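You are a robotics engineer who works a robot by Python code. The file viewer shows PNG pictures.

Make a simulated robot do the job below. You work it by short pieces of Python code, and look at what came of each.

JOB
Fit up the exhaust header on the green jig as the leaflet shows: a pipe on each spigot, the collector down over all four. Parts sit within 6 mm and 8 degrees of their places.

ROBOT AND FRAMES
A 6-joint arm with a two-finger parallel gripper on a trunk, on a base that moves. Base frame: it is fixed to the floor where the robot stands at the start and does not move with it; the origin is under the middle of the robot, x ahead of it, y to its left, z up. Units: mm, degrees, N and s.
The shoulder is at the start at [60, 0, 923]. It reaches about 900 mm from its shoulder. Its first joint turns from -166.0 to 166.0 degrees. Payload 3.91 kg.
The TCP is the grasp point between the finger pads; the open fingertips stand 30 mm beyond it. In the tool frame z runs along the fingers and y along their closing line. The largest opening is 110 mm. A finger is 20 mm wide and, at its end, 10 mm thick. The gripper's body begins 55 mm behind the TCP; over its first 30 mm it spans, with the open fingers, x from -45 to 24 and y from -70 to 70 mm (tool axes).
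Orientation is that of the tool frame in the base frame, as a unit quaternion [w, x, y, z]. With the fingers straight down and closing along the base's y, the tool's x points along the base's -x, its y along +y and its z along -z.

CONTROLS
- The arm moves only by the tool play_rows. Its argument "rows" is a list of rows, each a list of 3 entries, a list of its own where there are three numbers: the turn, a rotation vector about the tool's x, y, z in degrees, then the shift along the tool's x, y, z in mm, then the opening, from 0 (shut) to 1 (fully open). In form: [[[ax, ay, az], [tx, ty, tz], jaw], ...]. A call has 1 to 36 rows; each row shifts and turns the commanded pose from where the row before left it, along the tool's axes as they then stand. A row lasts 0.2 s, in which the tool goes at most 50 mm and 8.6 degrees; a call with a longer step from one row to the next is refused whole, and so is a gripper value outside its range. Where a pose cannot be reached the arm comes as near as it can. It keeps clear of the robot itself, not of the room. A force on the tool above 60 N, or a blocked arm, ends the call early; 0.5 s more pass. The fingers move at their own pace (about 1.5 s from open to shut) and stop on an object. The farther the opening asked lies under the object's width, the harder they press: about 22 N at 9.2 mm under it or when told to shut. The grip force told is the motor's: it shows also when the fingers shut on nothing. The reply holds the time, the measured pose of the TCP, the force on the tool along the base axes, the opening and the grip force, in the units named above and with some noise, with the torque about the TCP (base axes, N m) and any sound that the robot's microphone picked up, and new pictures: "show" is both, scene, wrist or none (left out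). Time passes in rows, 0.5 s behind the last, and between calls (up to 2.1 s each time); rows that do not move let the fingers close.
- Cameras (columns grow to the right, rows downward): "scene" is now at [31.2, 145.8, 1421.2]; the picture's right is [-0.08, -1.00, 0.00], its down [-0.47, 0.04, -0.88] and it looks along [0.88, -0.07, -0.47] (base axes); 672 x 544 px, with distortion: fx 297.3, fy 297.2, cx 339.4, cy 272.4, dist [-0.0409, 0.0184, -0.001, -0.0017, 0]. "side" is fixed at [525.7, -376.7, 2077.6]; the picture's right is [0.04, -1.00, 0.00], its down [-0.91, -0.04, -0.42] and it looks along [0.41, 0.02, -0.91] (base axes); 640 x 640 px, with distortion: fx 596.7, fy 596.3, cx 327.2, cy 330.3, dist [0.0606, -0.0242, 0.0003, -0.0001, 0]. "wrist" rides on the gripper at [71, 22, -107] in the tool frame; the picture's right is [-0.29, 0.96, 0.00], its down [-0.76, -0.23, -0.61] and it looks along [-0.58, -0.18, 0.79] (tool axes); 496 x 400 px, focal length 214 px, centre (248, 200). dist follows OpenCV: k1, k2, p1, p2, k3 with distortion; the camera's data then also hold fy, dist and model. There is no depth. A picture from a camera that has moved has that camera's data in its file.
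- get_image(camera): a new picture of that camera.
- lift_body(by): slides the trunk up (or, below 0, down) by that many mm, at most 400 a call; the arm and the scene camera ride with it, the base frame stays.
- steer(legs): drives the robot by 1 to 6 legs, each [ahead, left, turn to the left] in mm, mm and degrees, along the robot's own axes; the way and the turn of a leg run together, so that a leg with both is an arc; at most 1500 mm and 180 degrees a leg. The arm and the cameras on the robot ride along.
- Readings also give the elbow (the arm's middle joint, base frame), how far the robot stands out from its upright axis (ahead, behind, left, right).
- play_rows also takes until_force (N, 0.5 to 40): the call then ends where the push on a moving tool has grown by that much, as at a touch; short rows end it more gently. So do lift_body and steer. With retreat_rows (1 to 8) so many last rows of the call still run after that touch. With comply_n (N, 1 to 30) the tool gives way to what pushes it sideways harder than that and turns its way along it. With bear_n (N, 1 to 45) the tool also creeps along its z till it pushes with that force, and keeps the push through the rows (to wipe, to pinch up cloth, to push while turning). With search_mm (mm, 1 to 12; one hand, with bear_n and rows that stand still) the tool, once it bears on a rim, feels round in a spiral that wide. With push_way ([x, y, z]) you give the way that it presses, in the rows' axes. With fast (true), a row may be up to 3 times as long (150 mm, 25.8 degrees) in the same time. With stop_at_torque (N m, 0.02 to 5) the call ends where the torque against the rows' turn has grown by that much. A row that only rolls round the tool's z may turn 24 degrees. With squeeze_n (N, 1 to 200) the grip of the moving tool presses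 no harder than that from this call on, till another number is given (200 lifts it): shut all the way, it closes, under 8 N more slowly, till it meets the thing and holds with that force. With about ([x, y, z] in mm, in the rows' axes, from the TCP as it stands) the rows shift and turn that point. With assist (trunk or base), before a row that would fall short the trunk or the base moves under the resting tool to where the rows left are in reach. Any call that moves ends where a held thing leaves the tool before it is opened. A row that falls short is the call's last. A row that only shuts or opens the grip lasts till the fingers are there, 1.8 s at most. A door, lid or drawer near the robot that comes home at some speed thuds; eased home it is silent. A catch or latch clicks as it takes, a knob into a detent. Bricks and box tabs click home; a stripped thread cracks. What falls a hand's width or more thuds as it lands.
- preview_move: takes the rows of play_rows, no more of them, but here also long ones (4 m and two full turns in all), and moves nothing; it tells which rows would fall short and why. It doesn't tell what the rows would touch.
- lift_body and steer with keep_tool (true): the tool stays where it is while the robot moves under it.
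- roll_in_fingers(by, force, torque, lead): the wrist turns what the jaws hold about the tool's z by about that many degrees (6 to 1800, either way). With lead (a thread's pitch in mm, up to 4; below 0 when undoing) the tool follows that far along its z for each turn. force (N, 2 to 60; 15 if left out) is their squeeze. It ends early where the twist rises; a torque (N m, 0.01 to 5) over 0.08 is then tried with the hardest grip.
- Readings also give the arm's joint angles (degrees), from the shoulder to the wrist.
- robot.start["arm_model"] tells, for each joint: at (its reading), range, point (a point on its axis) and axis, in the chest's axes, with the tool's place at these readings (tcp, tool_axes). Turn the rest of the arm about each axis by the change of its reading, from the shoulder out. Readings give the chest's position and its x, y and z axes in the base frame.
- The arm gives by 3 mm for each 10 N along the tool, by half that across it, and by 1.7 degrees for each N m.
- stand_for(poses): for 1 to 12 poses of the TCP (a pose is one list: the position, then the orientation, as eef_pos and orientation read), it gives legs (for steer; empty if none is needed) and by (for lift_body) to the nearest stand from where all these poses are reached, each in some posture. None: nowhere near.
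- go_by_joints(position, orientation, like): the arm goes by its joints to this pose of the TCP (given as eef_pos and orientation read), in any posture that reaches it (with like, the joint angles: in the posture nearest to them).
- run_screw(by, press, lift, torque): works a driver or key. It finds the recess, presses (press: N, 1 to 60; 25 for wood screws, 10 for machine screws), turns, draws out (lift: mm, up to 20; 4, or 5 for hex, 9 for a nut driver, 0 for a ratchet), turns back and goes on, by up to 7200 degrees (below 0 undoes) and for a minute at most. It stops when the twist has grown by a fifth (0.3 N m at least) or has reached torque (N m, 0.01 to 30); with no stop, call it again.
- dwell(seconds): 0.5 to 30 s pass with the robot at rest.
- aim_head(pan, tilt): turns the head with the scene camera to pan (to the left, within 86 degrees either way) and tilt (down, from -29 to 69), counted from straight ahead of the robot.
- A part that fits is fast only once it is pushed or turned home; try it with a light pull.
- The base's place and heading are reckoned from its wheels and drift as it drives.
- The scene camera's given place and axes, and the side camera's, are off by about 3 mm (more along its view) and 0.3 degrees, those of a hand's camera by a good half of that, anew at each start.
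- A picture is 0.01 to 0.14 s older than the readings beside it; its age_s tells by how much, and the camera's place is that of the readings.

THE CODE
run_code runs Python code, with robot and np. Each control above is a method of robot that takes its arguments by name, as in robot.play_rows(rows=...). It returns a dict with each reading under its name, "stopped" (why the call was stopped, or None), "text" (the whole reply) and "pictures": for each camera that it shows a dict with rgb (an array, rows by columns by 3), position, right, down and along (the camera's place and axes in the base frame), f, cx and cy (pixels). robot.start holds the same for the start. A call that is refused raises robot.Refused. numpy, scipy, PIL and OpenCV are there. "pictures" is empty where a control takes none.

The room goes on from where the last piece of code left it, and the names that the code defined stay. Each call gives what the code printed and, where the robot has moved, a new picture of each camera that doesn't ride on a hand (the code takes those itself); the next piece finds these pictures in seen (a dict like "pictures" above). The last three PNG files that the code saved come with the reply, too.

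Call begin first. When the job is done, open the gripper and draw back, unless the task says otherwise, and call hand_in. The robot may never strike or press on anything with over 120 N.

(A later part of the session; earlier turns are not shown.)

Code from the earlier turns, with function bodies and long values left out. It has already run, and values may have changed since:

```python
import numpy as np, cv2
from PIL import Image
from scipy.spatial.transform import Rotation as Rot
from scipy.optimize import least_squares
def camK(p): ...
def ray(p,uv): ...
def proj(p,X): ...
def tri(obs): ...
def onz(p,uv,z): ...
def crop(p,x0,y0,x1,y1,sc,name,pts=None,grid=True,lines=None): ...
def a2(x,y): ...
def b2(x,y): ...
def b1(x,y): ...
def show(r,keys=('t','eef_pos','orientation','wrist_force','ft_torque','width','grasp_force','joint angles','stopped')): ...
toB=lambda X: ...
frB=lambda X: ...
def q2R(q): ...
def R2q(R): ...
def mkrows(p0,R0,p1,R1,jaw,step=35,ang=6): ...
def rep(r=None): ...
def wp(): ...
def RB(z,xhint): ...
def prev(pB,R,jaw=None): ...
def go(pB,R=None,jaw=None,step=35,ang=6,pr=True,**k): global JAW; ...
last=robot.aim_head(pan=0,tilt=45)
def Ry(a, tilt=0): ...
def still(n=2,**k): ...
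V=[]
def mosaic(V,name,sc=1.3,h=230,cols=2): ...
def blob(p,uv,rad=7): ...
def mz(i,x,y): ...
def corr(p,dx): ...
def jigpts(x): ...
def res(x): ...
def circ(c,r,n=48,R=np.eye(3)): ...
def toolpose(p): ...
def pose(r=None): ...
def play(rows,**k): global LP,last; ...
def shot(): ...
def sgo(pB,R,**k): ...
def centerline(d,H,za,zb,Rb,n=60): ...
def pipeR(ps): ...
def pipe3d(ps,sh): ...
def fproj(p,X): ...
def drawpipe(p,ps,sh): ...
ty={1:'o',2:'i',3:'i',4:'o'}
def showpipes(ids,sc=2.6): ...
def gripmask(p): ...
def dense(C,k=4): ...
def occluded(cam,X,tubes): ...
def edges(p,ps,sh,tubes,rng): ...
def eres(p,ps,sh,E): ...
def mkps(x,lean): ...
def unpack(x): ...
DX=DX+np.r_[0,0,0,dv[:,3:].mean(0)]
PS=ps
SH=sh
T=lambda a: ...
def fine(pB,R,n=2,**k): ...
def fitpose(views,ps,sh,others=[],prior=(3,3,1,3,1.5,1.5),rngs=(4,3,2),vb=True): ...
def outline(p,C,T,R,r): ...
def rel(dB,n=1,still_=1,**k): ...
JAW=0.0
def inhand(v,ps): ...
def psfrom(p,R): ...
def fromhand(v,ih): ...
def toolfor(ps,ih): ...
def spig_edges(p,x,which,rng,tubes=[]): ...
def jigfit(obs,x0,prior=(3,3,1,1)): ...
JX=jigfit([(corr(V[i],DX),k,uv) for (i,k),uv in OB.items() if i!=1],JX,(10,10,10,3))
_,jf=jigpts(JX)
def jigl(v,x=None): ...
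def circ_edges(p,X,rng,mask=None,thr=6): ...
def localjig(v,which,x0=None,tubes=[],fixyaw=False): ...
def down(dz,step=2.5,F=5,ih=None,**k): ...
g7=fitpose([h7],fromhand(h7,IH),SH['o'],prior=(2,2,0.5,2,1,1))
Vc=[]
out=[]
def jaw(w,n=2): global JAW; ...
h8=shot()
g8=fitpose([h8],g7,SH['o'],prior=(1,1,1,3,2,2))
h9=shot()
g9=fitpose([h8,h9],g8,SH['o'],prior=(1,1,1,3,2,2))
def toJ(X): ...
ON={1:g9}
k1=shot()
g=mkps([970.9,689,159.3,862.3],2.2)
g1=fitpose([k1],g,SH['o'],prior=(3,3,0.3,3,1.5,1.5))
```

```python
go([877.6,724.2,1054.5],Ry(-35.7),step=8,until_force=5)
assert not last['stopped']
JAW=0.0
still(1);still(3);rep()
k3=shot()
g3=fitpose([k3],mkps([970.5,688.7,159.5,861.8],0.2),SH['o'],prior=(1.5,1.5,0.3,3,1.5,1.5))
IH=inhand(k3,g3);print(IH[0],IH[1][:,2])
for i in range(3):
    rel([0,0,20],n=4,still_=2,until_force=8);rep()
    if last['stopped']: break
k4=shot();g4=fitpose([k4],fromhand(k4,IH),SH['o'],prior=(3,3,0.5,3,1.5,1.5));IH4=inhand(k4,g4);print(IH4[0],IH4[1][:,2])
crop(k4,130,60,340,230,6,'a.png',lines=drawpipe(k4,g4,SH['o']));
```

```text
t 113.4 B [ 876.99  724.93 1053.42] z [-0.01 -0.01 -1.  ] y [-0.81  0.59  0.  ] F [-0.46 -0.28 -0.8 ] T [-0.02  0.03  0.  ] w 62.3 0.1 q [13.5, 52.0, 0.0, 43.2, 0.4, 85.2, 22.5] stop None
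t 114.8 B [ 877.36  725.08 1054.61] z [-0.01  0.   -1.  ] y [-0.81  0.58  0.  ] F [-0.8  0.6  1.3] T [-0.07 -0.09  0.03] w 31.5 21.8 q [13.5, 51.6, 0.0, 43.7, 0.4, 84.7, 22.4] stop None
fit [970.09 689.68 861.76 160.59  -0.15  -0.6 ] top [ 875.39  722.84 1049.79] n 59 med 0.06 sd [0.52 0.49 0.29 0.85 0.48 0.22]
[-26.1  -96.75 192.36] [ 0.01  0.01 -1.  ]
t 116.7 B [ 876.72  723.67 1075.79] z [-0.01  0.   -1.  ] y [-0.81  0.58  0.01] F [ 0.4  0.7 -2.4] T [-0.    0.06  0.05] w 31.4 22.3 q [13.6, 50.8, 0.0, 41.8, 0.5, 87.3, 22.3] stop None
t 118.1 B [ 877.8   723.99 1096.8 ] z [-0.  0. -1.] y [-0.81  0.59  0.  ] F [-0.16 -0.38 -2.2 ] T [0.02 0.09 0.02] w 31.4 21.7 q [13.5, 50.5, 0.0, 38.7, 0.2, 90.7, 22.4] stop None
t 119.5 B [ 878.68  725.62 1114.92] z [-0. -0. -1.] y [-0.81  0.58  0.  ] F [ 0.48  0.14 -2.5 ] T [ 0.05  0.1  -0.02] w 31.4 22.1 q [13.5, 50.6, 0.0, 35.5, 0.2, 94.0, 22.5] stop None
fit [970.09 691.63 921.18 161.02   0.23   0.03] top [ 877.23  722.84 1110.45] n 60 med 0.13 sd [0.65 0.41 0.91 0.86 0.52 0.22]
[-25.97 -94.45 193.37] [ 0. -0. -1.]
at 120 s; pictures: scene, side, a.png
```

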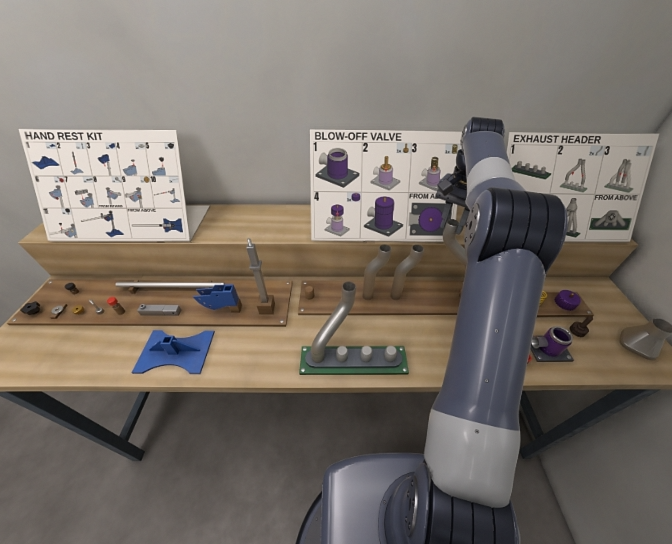

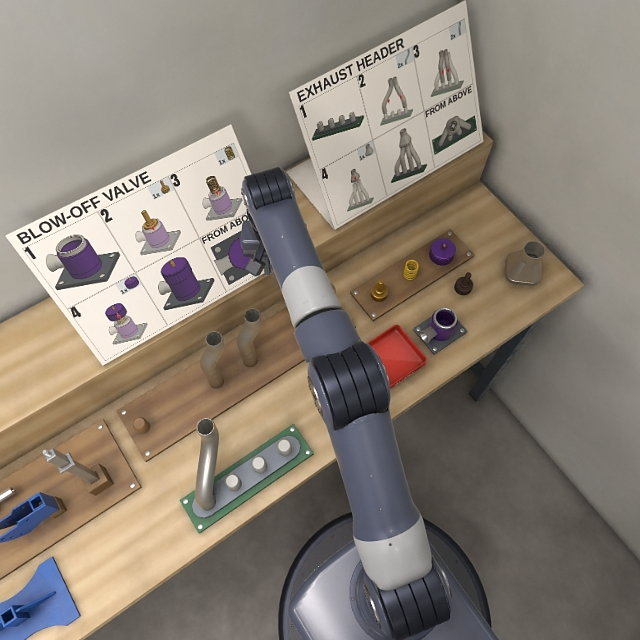

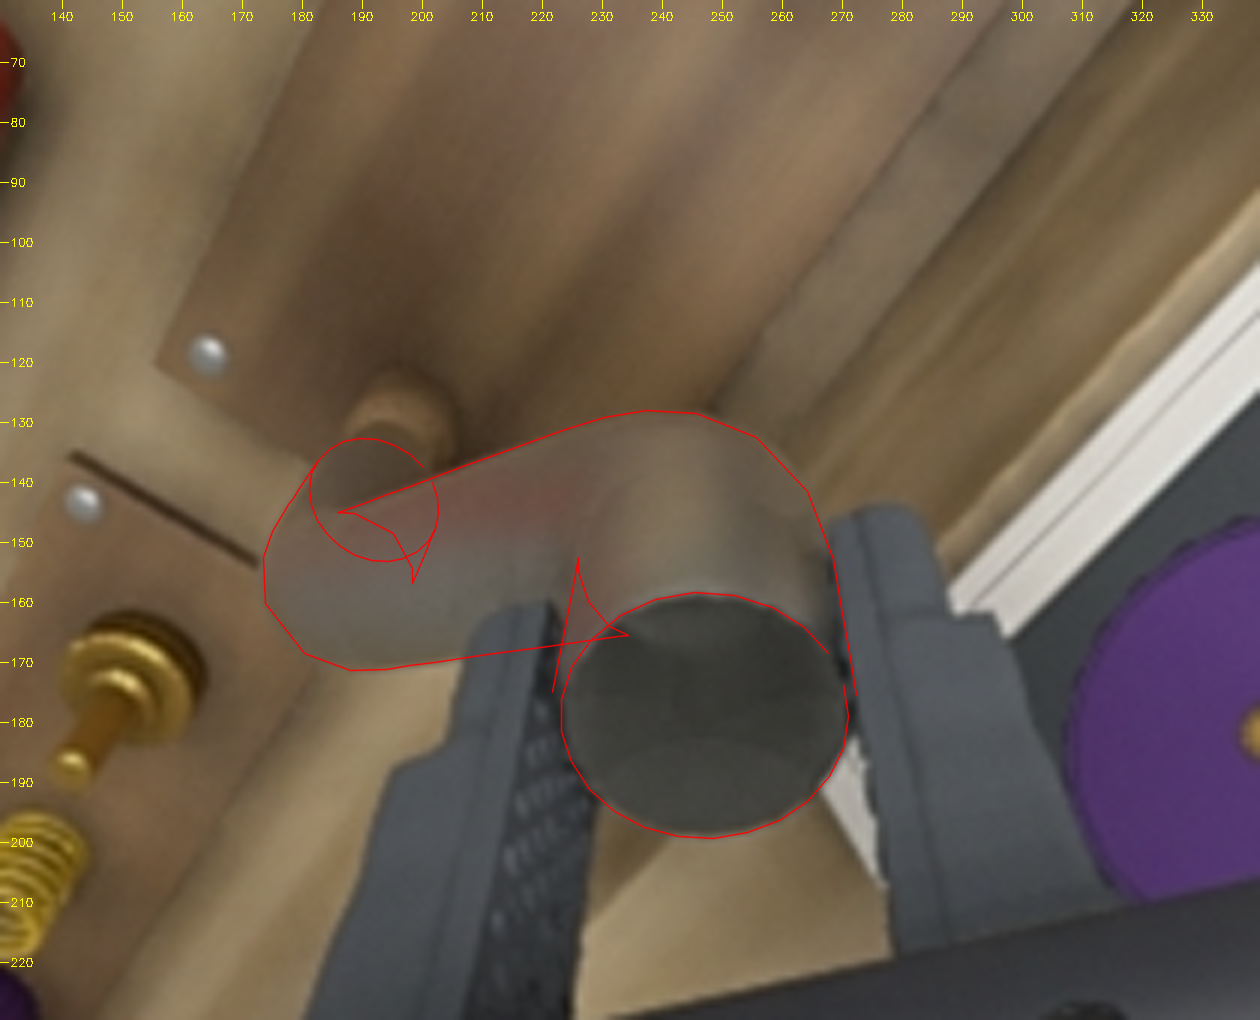

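```python
IH=IH4
rel([0,0,25],n=2)
S4=toB(jf(90,0,44));print(S4)
pB,R=toolfor(np.r_[900,500,950,150,0,0],IH);sgo(pB,R,step=25,ang=4)
k5a=shot()
pB,R=toolfor(np.r_[S4[:2],945,137.6,0,0],IH);sgo(pB,R,step=25,ang=4)
k5b=shot()
pB,R=toolfor(np.r_[S4[:2],917,137.6,0,0],IH);sgo(pB,R,step=10)
k5=shot()
for v in (k5a,k5b,k5):
    g5=fitpose([v],fromhand(v,IH),SH['o'],prior=(3,3,0.3,2,1.5,1.5));ih=inhand(v,g5);print(ih[0],ih[1][:,2])
crop(k5,130,0,400,210,4.6,'a.png',lines=drawpipe(k5,g5,SH['o'])+jigl(k5));
Image.fromarray(np.hstack([crop(v,165,115,235,185,6,None) for v in (k5a,k5b,k5)])).save('b.png')
```

```text
[719.4  477.   902.48]
t 122.8 B [ 813.56  548.31 1143.35] z [-0.   -0.01 -1.  ] y [-0.68  0.73 -0.  ] F [ 0.34  0.12 -3.  ] T [ 0.06  0.07 -0.02] w 31.4 22.0 q [10.4, 18.6, 0.0, 79.8, 0.1, 81.9, 36.8] stop None
t 125.8 B [ 652.84  548.26 1137.44] z [-0. -0. -1.] y [-0.51  0.86  0.  ] F [ 0.83 -0.88 -2.4 ] T [ 0.06  0.03 -0.02] w 31.4 22.4 q [-11.7, 18.9, 0.0, 80.4, 0.3, 80.6, 70.9] stop None
t 127.3 B [ 648.58  543.79 1111.19] z [-0.01 -0.   -1.  ] y [-0.51  0.86  0.  ] F [ 1.06  0.57 -1.1 ] T [0.08 0.07 0.02] w 31.4 21.8 q [-12.4, 19.7, 0.0, 84.2, 0.3, 76.1, 71.6] stop None
fit [896.72 495.01 950.19 150.07  -0.56  -0.12] top [ 811.14  545.91 1138.62] n 61 med 0.21 sd [0.43 0.32 0.33 0.73 0.4  0.23]
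[-26.55 -95.12 193.48] [ 0.  0. -1.]
fit [723.   480.09 943.68 137.66  -0.12  -0.  ] top [ 650.33  546.69 1132.64] n 59 med 0.18 sd [0.39 0.4  0.38 0.75 0.38 0.29]
[-26.07 -94.91 193.53] [ 0.  0. -1.]
fit [717.89 475.86 917.59 137.24   0.1    0.13] top [ 646.14  542.26 1106.97] n 60 med 0.18 sd [0.41 0.37 0.38 0.74 0.37 0.29]
[-25.34 -94.5  193.53] [ 0. -0. -1.]
at 128 s; pictures: scene, side, a.png, b.png
```

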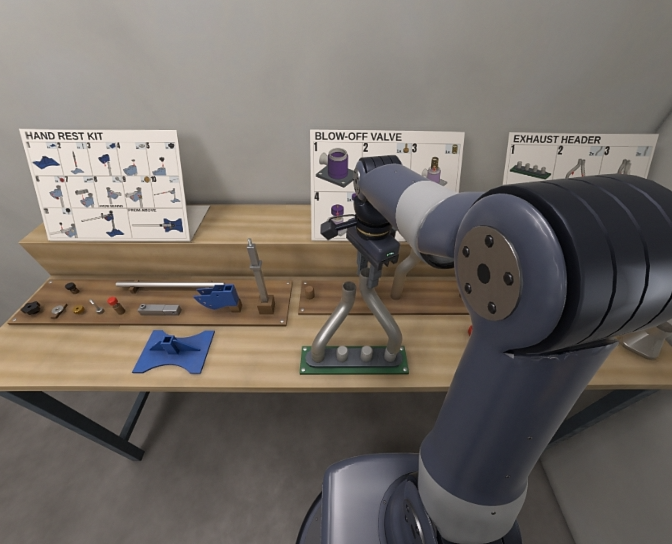

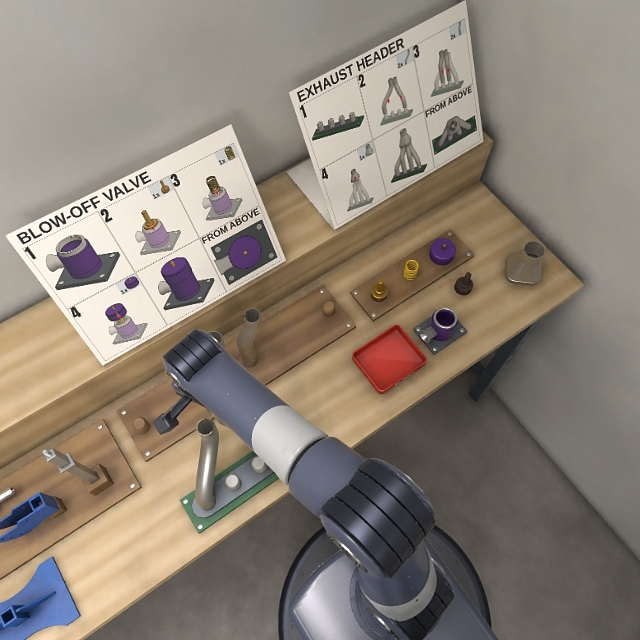

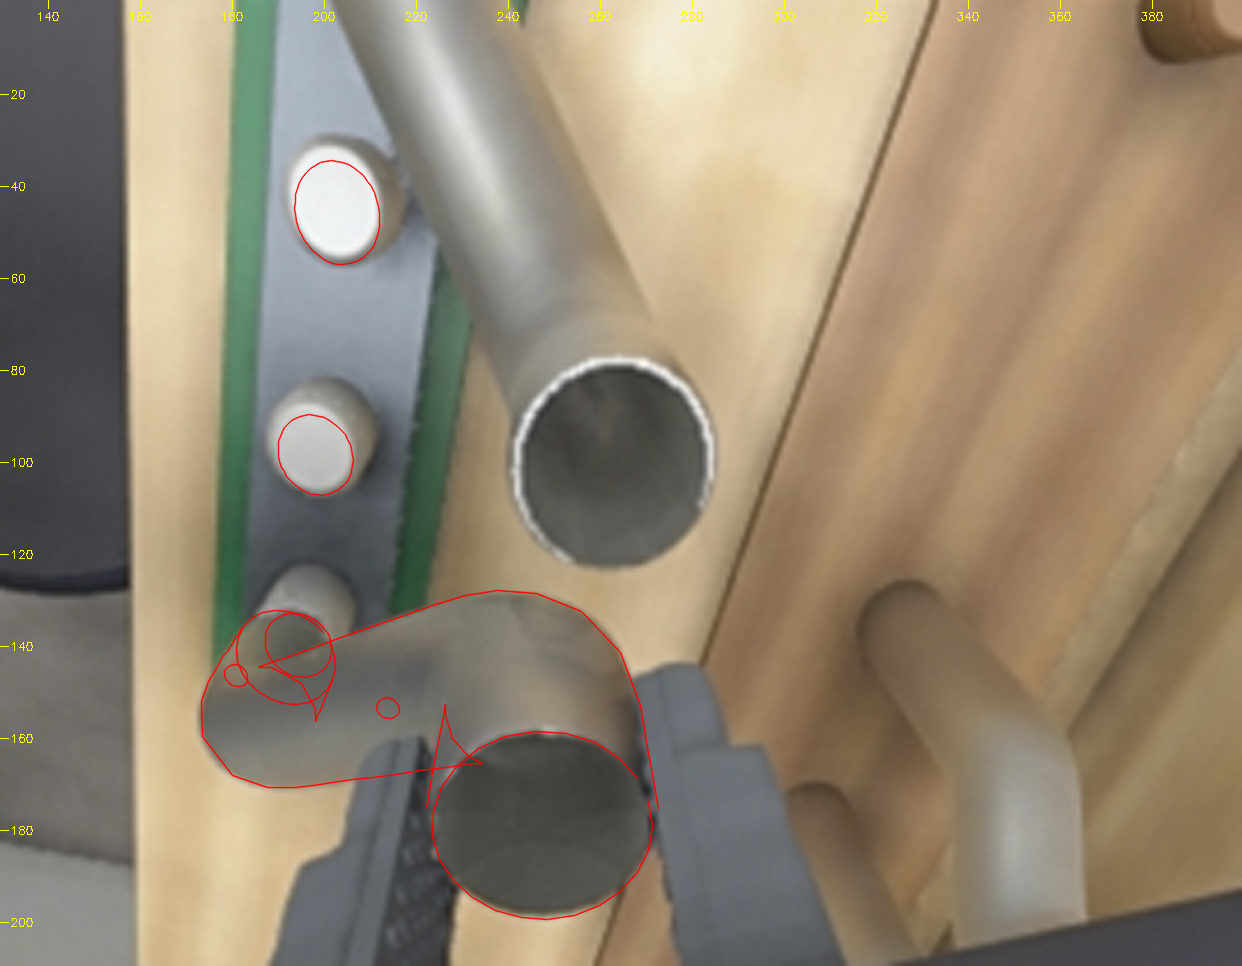

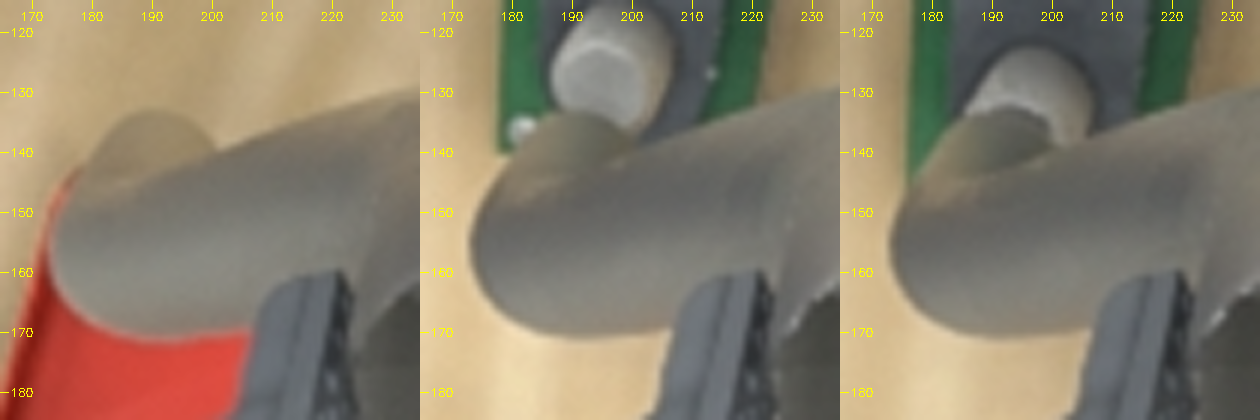

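```python
ihs=[inhand(v,fitpose([v],fromhand(v,IH),SH['o'],prior=(3,3,0.3,2,1.5,1.5),vb=False)) for v in (k5a,k5b,k5)]
IH=(np.mean([a[0] for a in ihs],0),Rot.from_matrix([a[1] for a in ihs]).mean().as_matrix())
def localjig(v,which,x0=None,tubes=[],rngs=(3,2,1.5)):
    x0=JX if x0 is None else x0
    x=x0.copy()
    for rng in rngs:
        _,f=jigpts(x);E={}
        for a in which:
            X=circ(f(a,0,44),11.2,24)[:-1];E[a]=circ_edges(v,X,rng,occluded(v['position'],X,[(C,r+4) for C,r in tubes]))
        def r_(d):
            y=x0.copy();y[[0,1,3]]+=d;_,f=jigpts(y);o=[]
            for a in which:
                uv=fproj(v,circ(f(a,0,44),11.2,24)[:-1]);o+=[(uv[i]-q)@n for i,q,n in E[a]]
            return np.r_[o,d[:2]/5,d[2]/0.2]
        so=least_squares(r_,np.zeros(3),loss='soft_l1',f_scale=0.4);x=x0.copy();x[[0,1,3]]+=so.x
    print('local jig',x[:4],len(so.fun),np.median(abs(so.fun)).round(2));return x
g5=fromhand(k5,IH);xj=localjig(k5,[-30,30]);S=toB(jigpts(xj)[1](90,0,44));print(S,g5)
d=S-g5[:3];d[2]=-8
rel(d,n=2);k6=shot();g6=fromhand(k6,IH);xj=localjig(k6,[-30,30]);S=toB(jigpts(xj)[1](90,0,44));print(S,g6)
crop(k6,150,20,330,200,6,'a.png',lines=drawpipe(k6,g6,SH['o'])+jigl(k6,xj));
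if np.linalg.norm((S-g6[:3])[:2])<1.5:
    down(15,ih=IH,F=4)
```

```text
local jig [627.22 474.84 858.48   0.75] 51 0.45
[717.21 476.01 902.48] [718.62 475.9  917.61 137.69  -0.05   0.08]
local jig [628.1  475.09 858.48   0.73] 51 0.46
[718.09 476.24 902.48] [717.76 475.83 909.98 137.59  -0.07  -0.07]
t 130.8 B [ 648.28  543.94 1088.46] z [-0.  0. -1.] y [-0.51  0.86  0.  ] F [ 0.42 -0.44 -2.2 ] T [0.16 0.01 0.06] w 31.4 22.3 q [-12.6, 21.0, 0.0, 86.6, 0.2, 72.2, 71.8] stop None
   foot [718.79 476.48 894.57 137.64   0.13  -0.09]
at 131 s; pictures: scene, side, a.png
```

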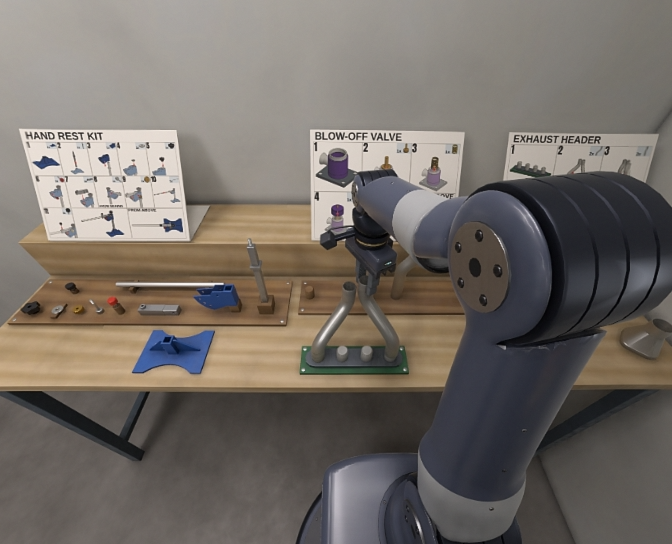

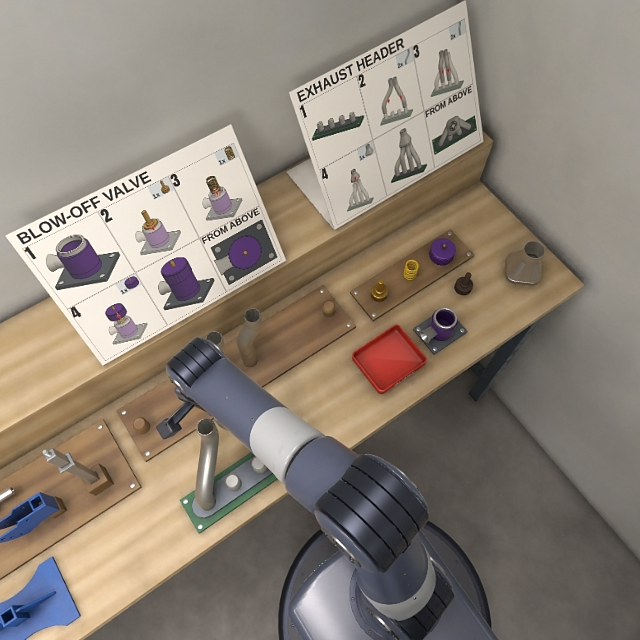

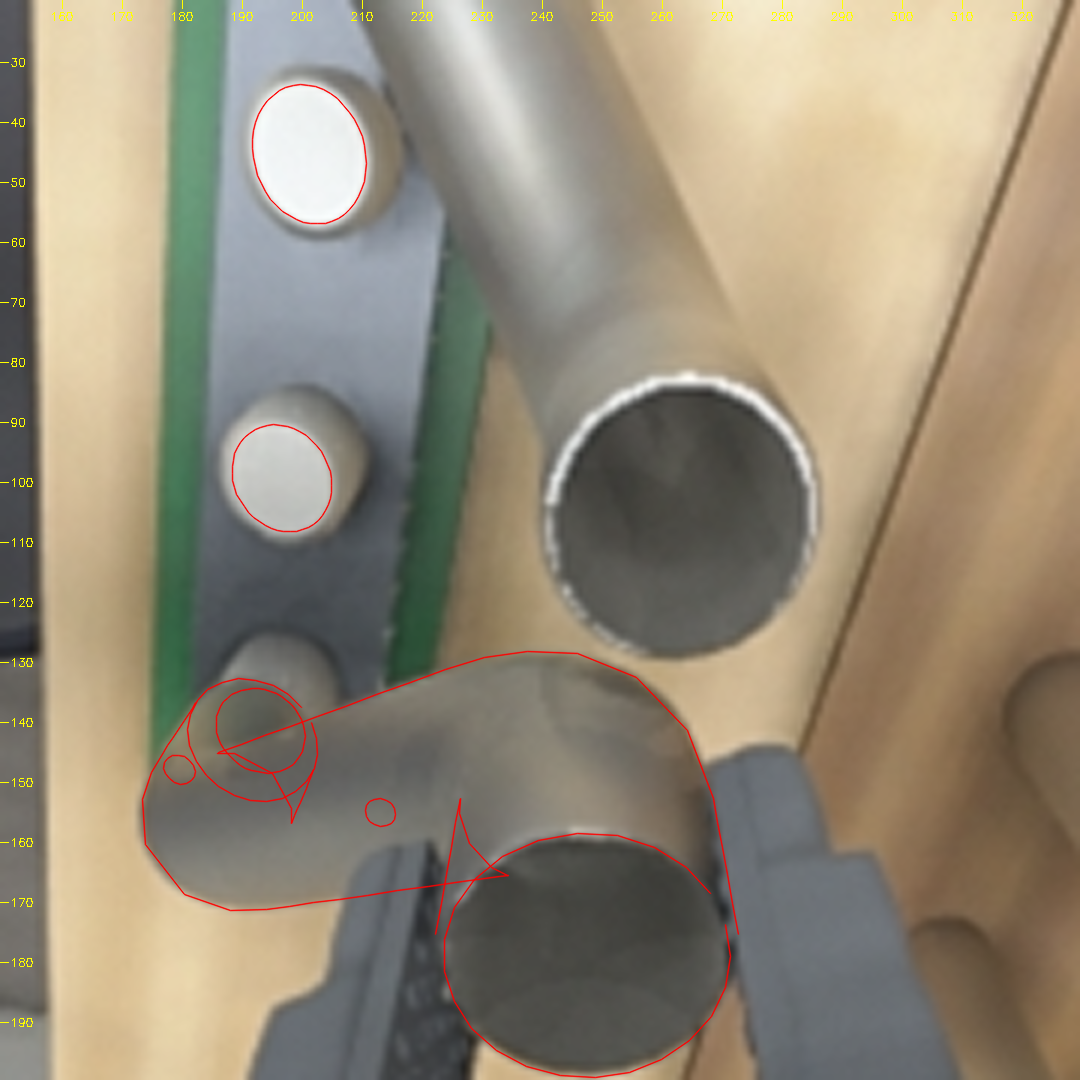

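```python
down(15,ih=IH,F=4)
if not last['stopped']: down(14,step=2,ih=IH,F=4)
k7=shot();g7=fitpose([k7],fromhand(k7,IH),SH['o'],others=[(ON[1],SH['o'])],prior=(2,2,0.5,2,1,1));print(inhand(k7,g7)[0]);rep()
crop(k7,130,0,400,210,4.6,'a.png',lines=drawpipe(k7,ON[1],SH['o']));
```

```text
t 132.6 B [ 647.51  544.41 1072.08] z [-0.01  0.   -1.  ] y [-0.52  0.86  0.  ] F [ 0.32  0.26 -2.5 ] T [0.27 0.11 0.03] w 31.4 21.8 q [-12.4, 21.9, 0.0, 88.0, 0.4, 70.0, 71.4] stop None
   foot [717.31 476.65 878.04 137.8   -0.02   0.17]
t 134.2 B [ 648.17  544.49 1065.96] z [-0. -0. -1.] y [-0.52  0.86 -0.  ] F [ 0.39  1.34 -2.2 ] T [0.11 0.02 0.08] w 31.4 22.2 q [-12.6, 22.6, 0.0, 88.4, 0.3, 69.2, 71.6] stop stopped in row 6: the force on the tool changed by as much as was asked; the commanded pose now lies on the row's line, as far along as the tool got
   foot [718.47 475.83 872.41 137.85  -0.3    0.04]
fit [717.04 475.78 871.49 137.57  -0.16   0.47] top [ 646.05  542.62 1061.  ] n 56 med 0.21 sd [0.54 0.44 0.91 0.73 0.38 0.32]
[-24.68 -94.19 194.43]
t 134.7 B [ 648.22  544.56 1065.95] z [-0.01 -0.   -1.  ] y [-0.52  0.86 -0.  ] F [-0.75  1.32 -0.7 ] T [ 0.13 -0.01  0.06] w 31.4 22.4 q [-12.6, 22.6, 0.0, 88.4, 0.3, 69.2, 71.6] stop None
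at 135 s; pictures: scene, side, a.png
```

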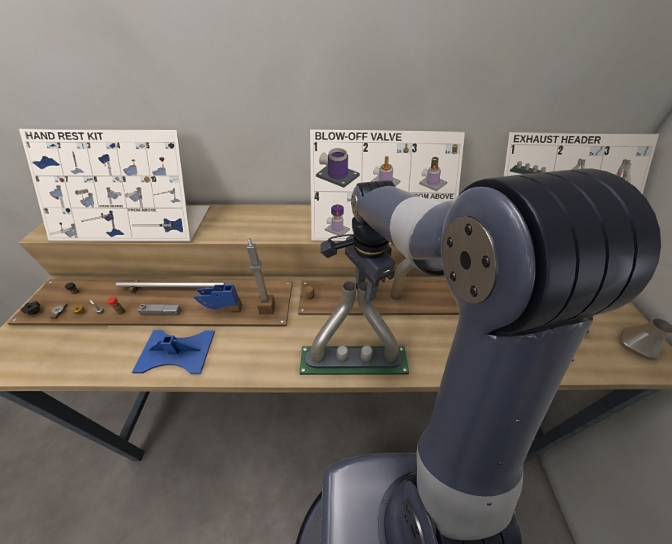

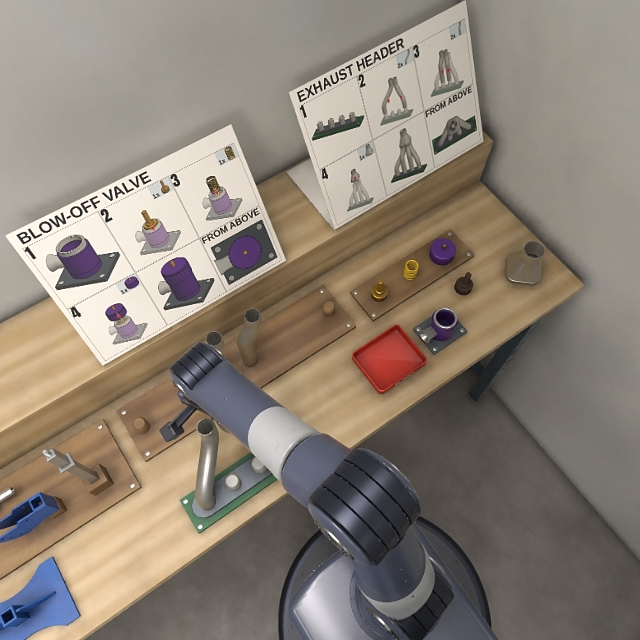

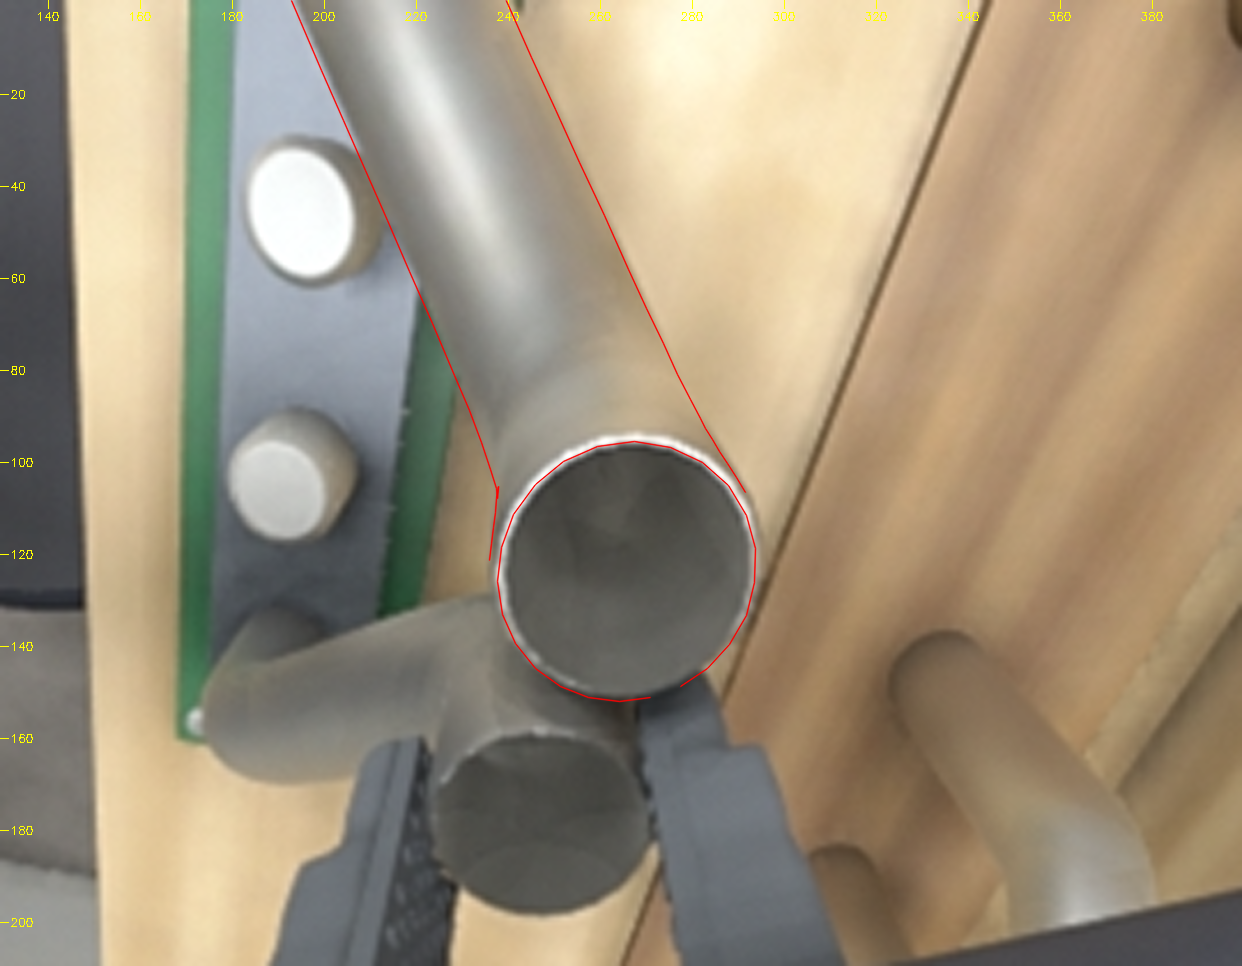

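```python
jaw(40);jaw(52)
k8=shot()
rel([0,0,50],n=5)
k9=shot()
g9=fitpose([k8,k9],g7,SH['o'],others=[(ON[1],SH['o'])],prior=(1,1,1,3,2,2));ON[4]=g9
ON[1]=fitpose([k8,k9,h9],ON[1],SH['o'],others=[(ON[4],SH['o'])],prior=(1,1,1,3,2,2))
for k in ON: print(k,'top in jig frame',toJ(pipe3d(ON[k],SH[ty[k]])[0][-1]))
crop(k9,130,0,400,210,4.6,'a.png',lines=drawpipe(k9,g9,SH['o'])+drawpipe(k9,ON[1],SH['o'])+jigl(k9));
```

```text
t 135.9 B [ 648.15  544.46 1065.63] z [-0. -0. -1.] y [-0.52  0.86 -0.  ] F [-0.62  0.34 -0.1 ] T [-0.01 -0.03 -0.02] w 40.2 0.0 q [-12.6, 22.5, 0.0, 88.4, 0.3, 69.2, 71.7] stop None
t 137.0 B [ 648.58  544.69 1066.4 ] z [-0. -0. -1.] y [-0.52  0.86 -0.  ] F [-0.05  1.42 -0.5 ] T [-0.01  0.02 -0.02] w 52.2 0.2 q [-12.6, 22.6, 0.0, 88.4, 0.2, 69.2, 71.6] stop None
fit [717.21 476.06 873.53 138.27  -1.2    0.01] top [ 643.88  545.42 1061.24] n 151 med 0.33 sd [0.39 0.32 0.55 0.71 0.33 0.29]
fit [538.43 473.41 871.49  44.32  -0.88   0.88] top [ 611.64  544.98 1058.41] n 209 med 0.4 sd [0.3  0.23 0.31 0.4  0.18 0.18]
1 top in jig frame [ -16.84   69.42 1058.41]
4 top in jig frame [  15.4    69.43 1061.24]
at 140 s; pictures: scene, side, a.png
```

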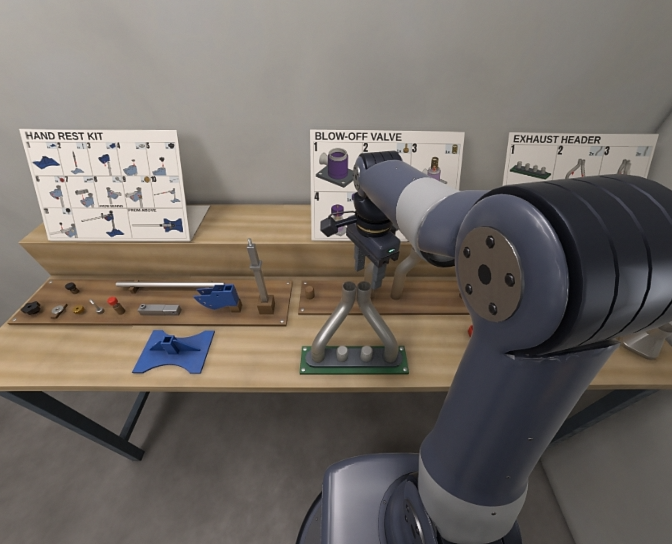

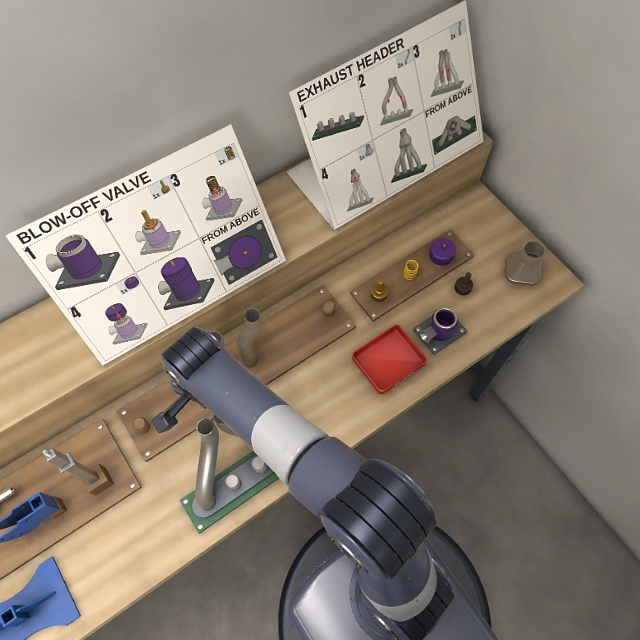

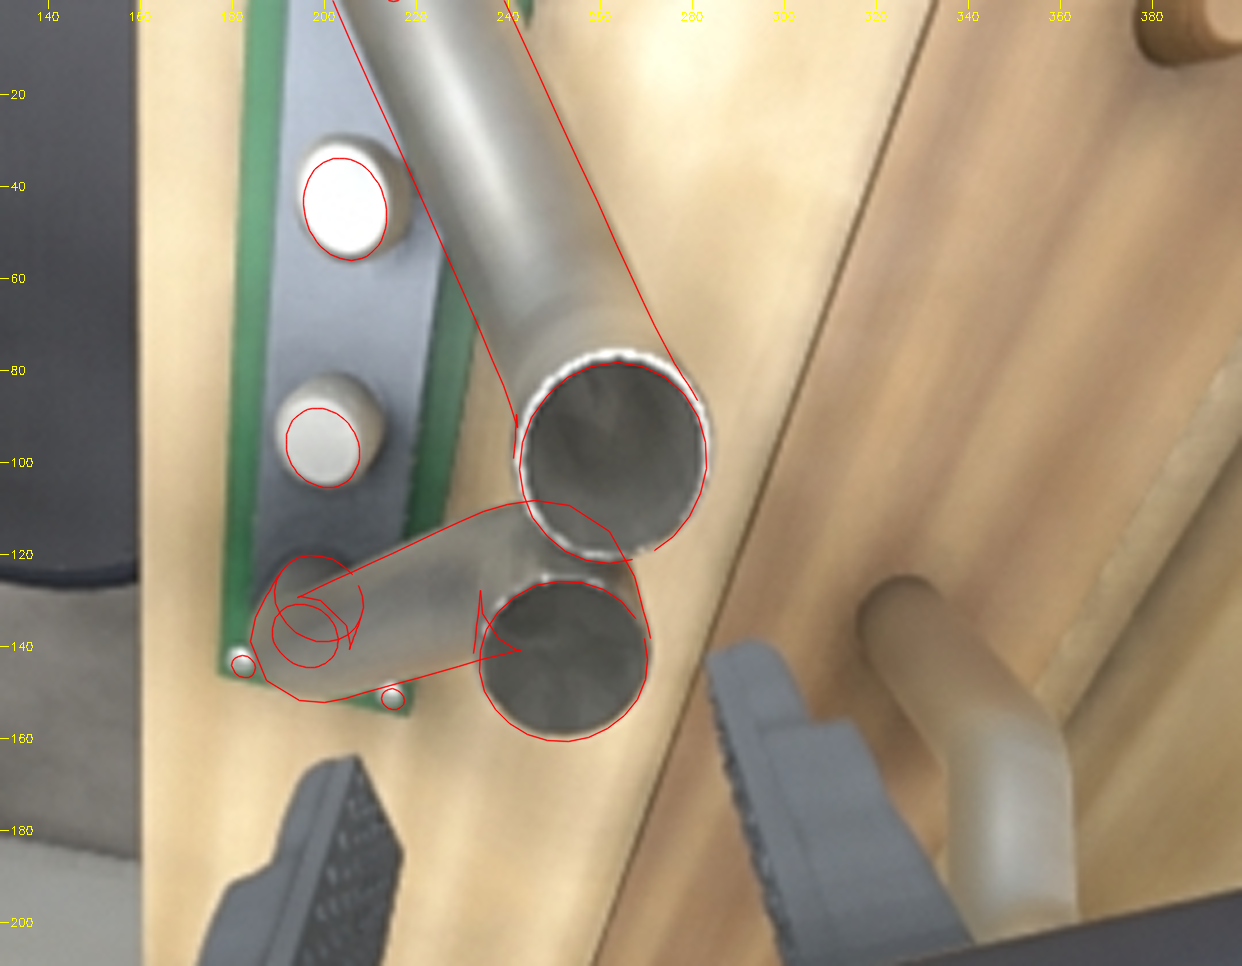

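```python
rel([0,0,20],n=2)
sgo([707.7,686.3,1130],Ry(-80),jaw=0.55)
sgo([707.7,686.3,1100],Ry(-80),step=15)
m1=shot()
g1=fitpose([m1],PS[2],SH['i'],prior=(3,3,0.3,3,1.5,1.5))
crop(m1,120,20,390,210,4.5,'a.png',lines=drawpipe(m1,g1,SH['i']));
```

```text
t 142.5 B [ 706.8   687.92 1129.96] z [-0.  0. -1.] y [-0.18  0.98  0.  ] F [0.58 0.44 0.8 ] T [ 0.02  0.01 -0.01] w 60.2 0.1 q [-3.2, 40.1, 0.0, 50.8, 0.3, 88.9, 83.3] stop None
t 143.5 B [ 706.68  684.7  1099.24] z [-0.  0. -1.] y [-0.17  0.99  0.  ] F [-1.52  0.15  0.  ] T [-0.02 -0.02  0.  ] w 60.2 0.0 q [-3.2, 40.4, 0.0, 55.6, 0.2, 83.9, 83.8] stop None
fit [674.81 686.51 861.73  -0.32  -0.29   0.07] top [ 706.83  687.29 1050.79] n 107 med 0.18 sd [0.39 0.45 0.29 1.09 0.3  0.15]
at 144 s; pictures: scene, side, a.png
```

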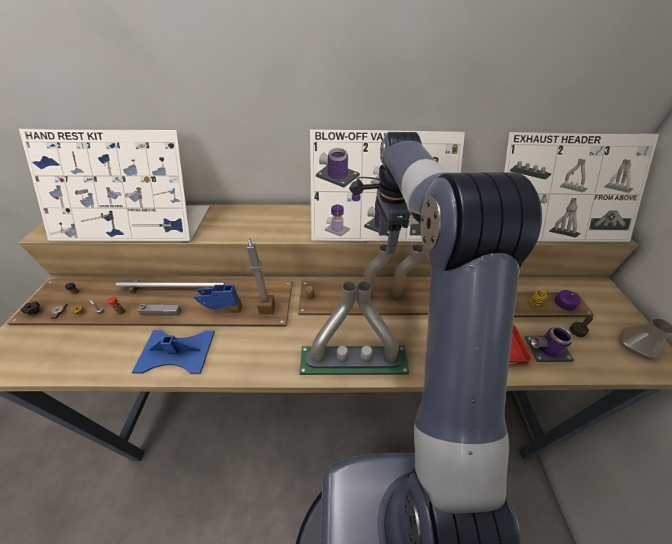

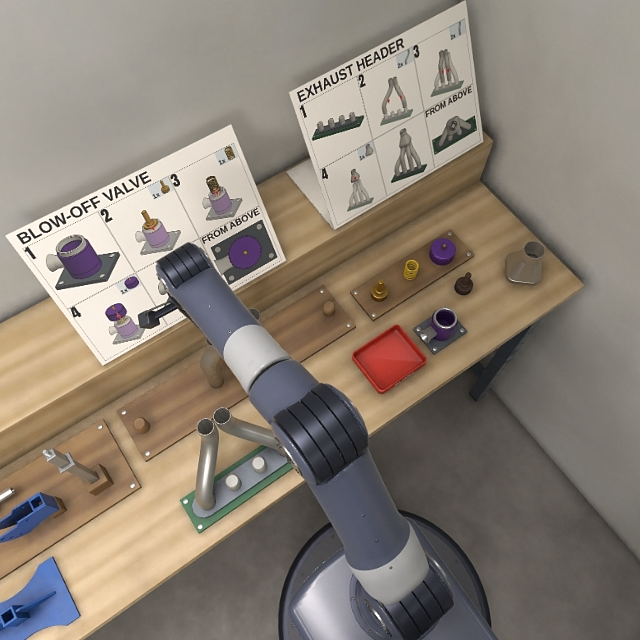

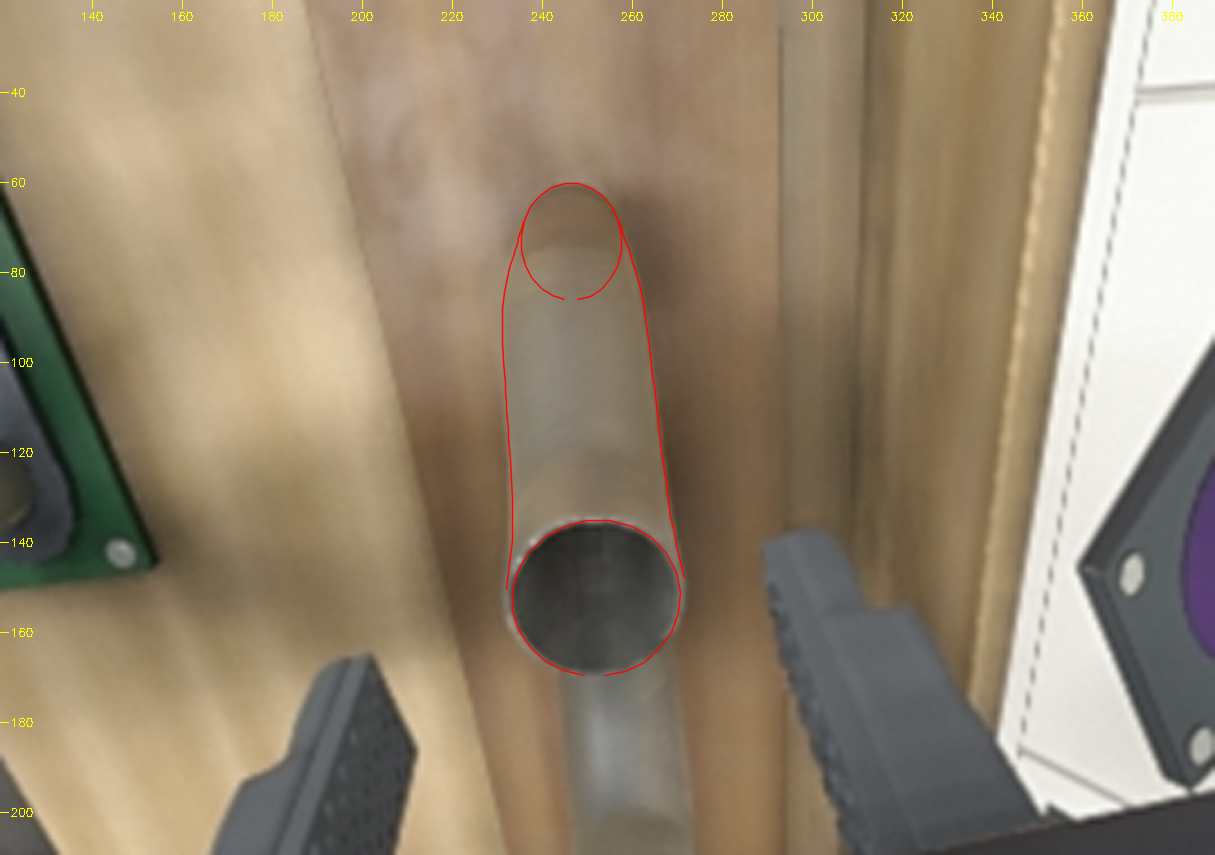

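```python
top=toB(pipe3d(g1,SH['i'])[0][-1])
go([top[0],top[1]-0.4,1054],Ry(-80),step=8,until_force=5)
assert not last['stopped']
JAW=0.0
still(1);still(3);rep()
m3=shot()
g3=fitpose([m3],g1,SH['i'],prior=(1.5,1.5,0.3,3,1.5,1.5))
IH=inhand(m3,g3);print(IH[0],IH[1][:,2])
for i in range(3):
    rel([0,0,20],n=4,still_=2,until_force=8);rep()
    if last['stopped']: break
m4=shot();g4=fitpose([m4],fromhand(m4,IH),SH['i'],prior=(3,3,0.5,3,1.5,1.5));IH4=inhand(m4,g4);print(IH4[0],IH4[1][:,2])
crop(m4,150,40,360,220,5.5,'a.png',lines=drawpipe(m4,g4,SH['i']));
```

```text
t 146.2 B [ 707.84  686.37 1053.44] z [ 0. -0. -1.] y [-0.17  0.98 -0.  ] F [ 0.88 -0.17  0.  ] T [-0.01  0.01  0.03] w 60.2 0.1 q [-3.3, 42.8, 0.0, 59.6, -0.3, 77.5, 83.5] stop None
t 147.9 B [ 707.48  688.55 1051.6 ] z [ 0.01 -0.   -1.  ] y [-0.17  0.98 -0.  ] F [0.18 0.24 0.  ] T [-0.02 -0.04  0.03] w 31.3 22.1 q [-3.4, 42.9, 0.0, 59.4, -0.4, 77.8, 83.6] stop None
fit [674.59 687.53 861.52  -0.57  -0.15  -0.31] top [ 705.38  687.71 1050.79] n 77 med 0.19 sd [0.31 0.36 0.42 0.96 0.24 0.15]
[ 33.76   5.09 189.85] [-0.  0. -1.]
t 149.8 B [ 707.99  687.31 1074.06] z [ 0.01 -0.   -1.  ] y [-0.18  0.98 -0.  ] F [ 0.12  0.16 -1.7 ] T [-0.02 -0.04  0.01] w 31.3 22.4 q [-3.3, 42.0, 0.0, 57.2, -0.4, 80.9, 83.5] stop None
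t 151.2 B [ 708.14  688.09 1093.42] z [ 0.01 -0.   -1.  ] y [-0.17  0.98 -0.  ] F [-0.16 -0.38 -1.8 ] T [ 0.03 -0.04 -0.03] w 31.3 22.1 q [-3.3, 41.1, 0.0, 55.4, -0.4, 83.6, 83.5] stop None
t 152.6 B [ 707.27  687.45 1113.72] z [ 0.01 -0.   -1.  ] y [-0.18  0.98 -0.  ] F [-0.1 -0.3 -2.5] T [ 0.03 -0.04  0.  ] w 31.3 21.9 q [-3.4, 40.5, 0.0, 52.9, -0.4, 86.6, 83.5] stop None
fit [672.2  685.8  922.96  -0.28  -0.31   0.51] top [ 705.69  686.67 1111.76] n 78 med 0.23 sd [0.42 0.43 0.56 0.95 0.27 0.18]
[ 36.18   5.51 190.28] [-0.02 -0.   -1.  ]
at 153 s; pictures: scene, side, a.png
```

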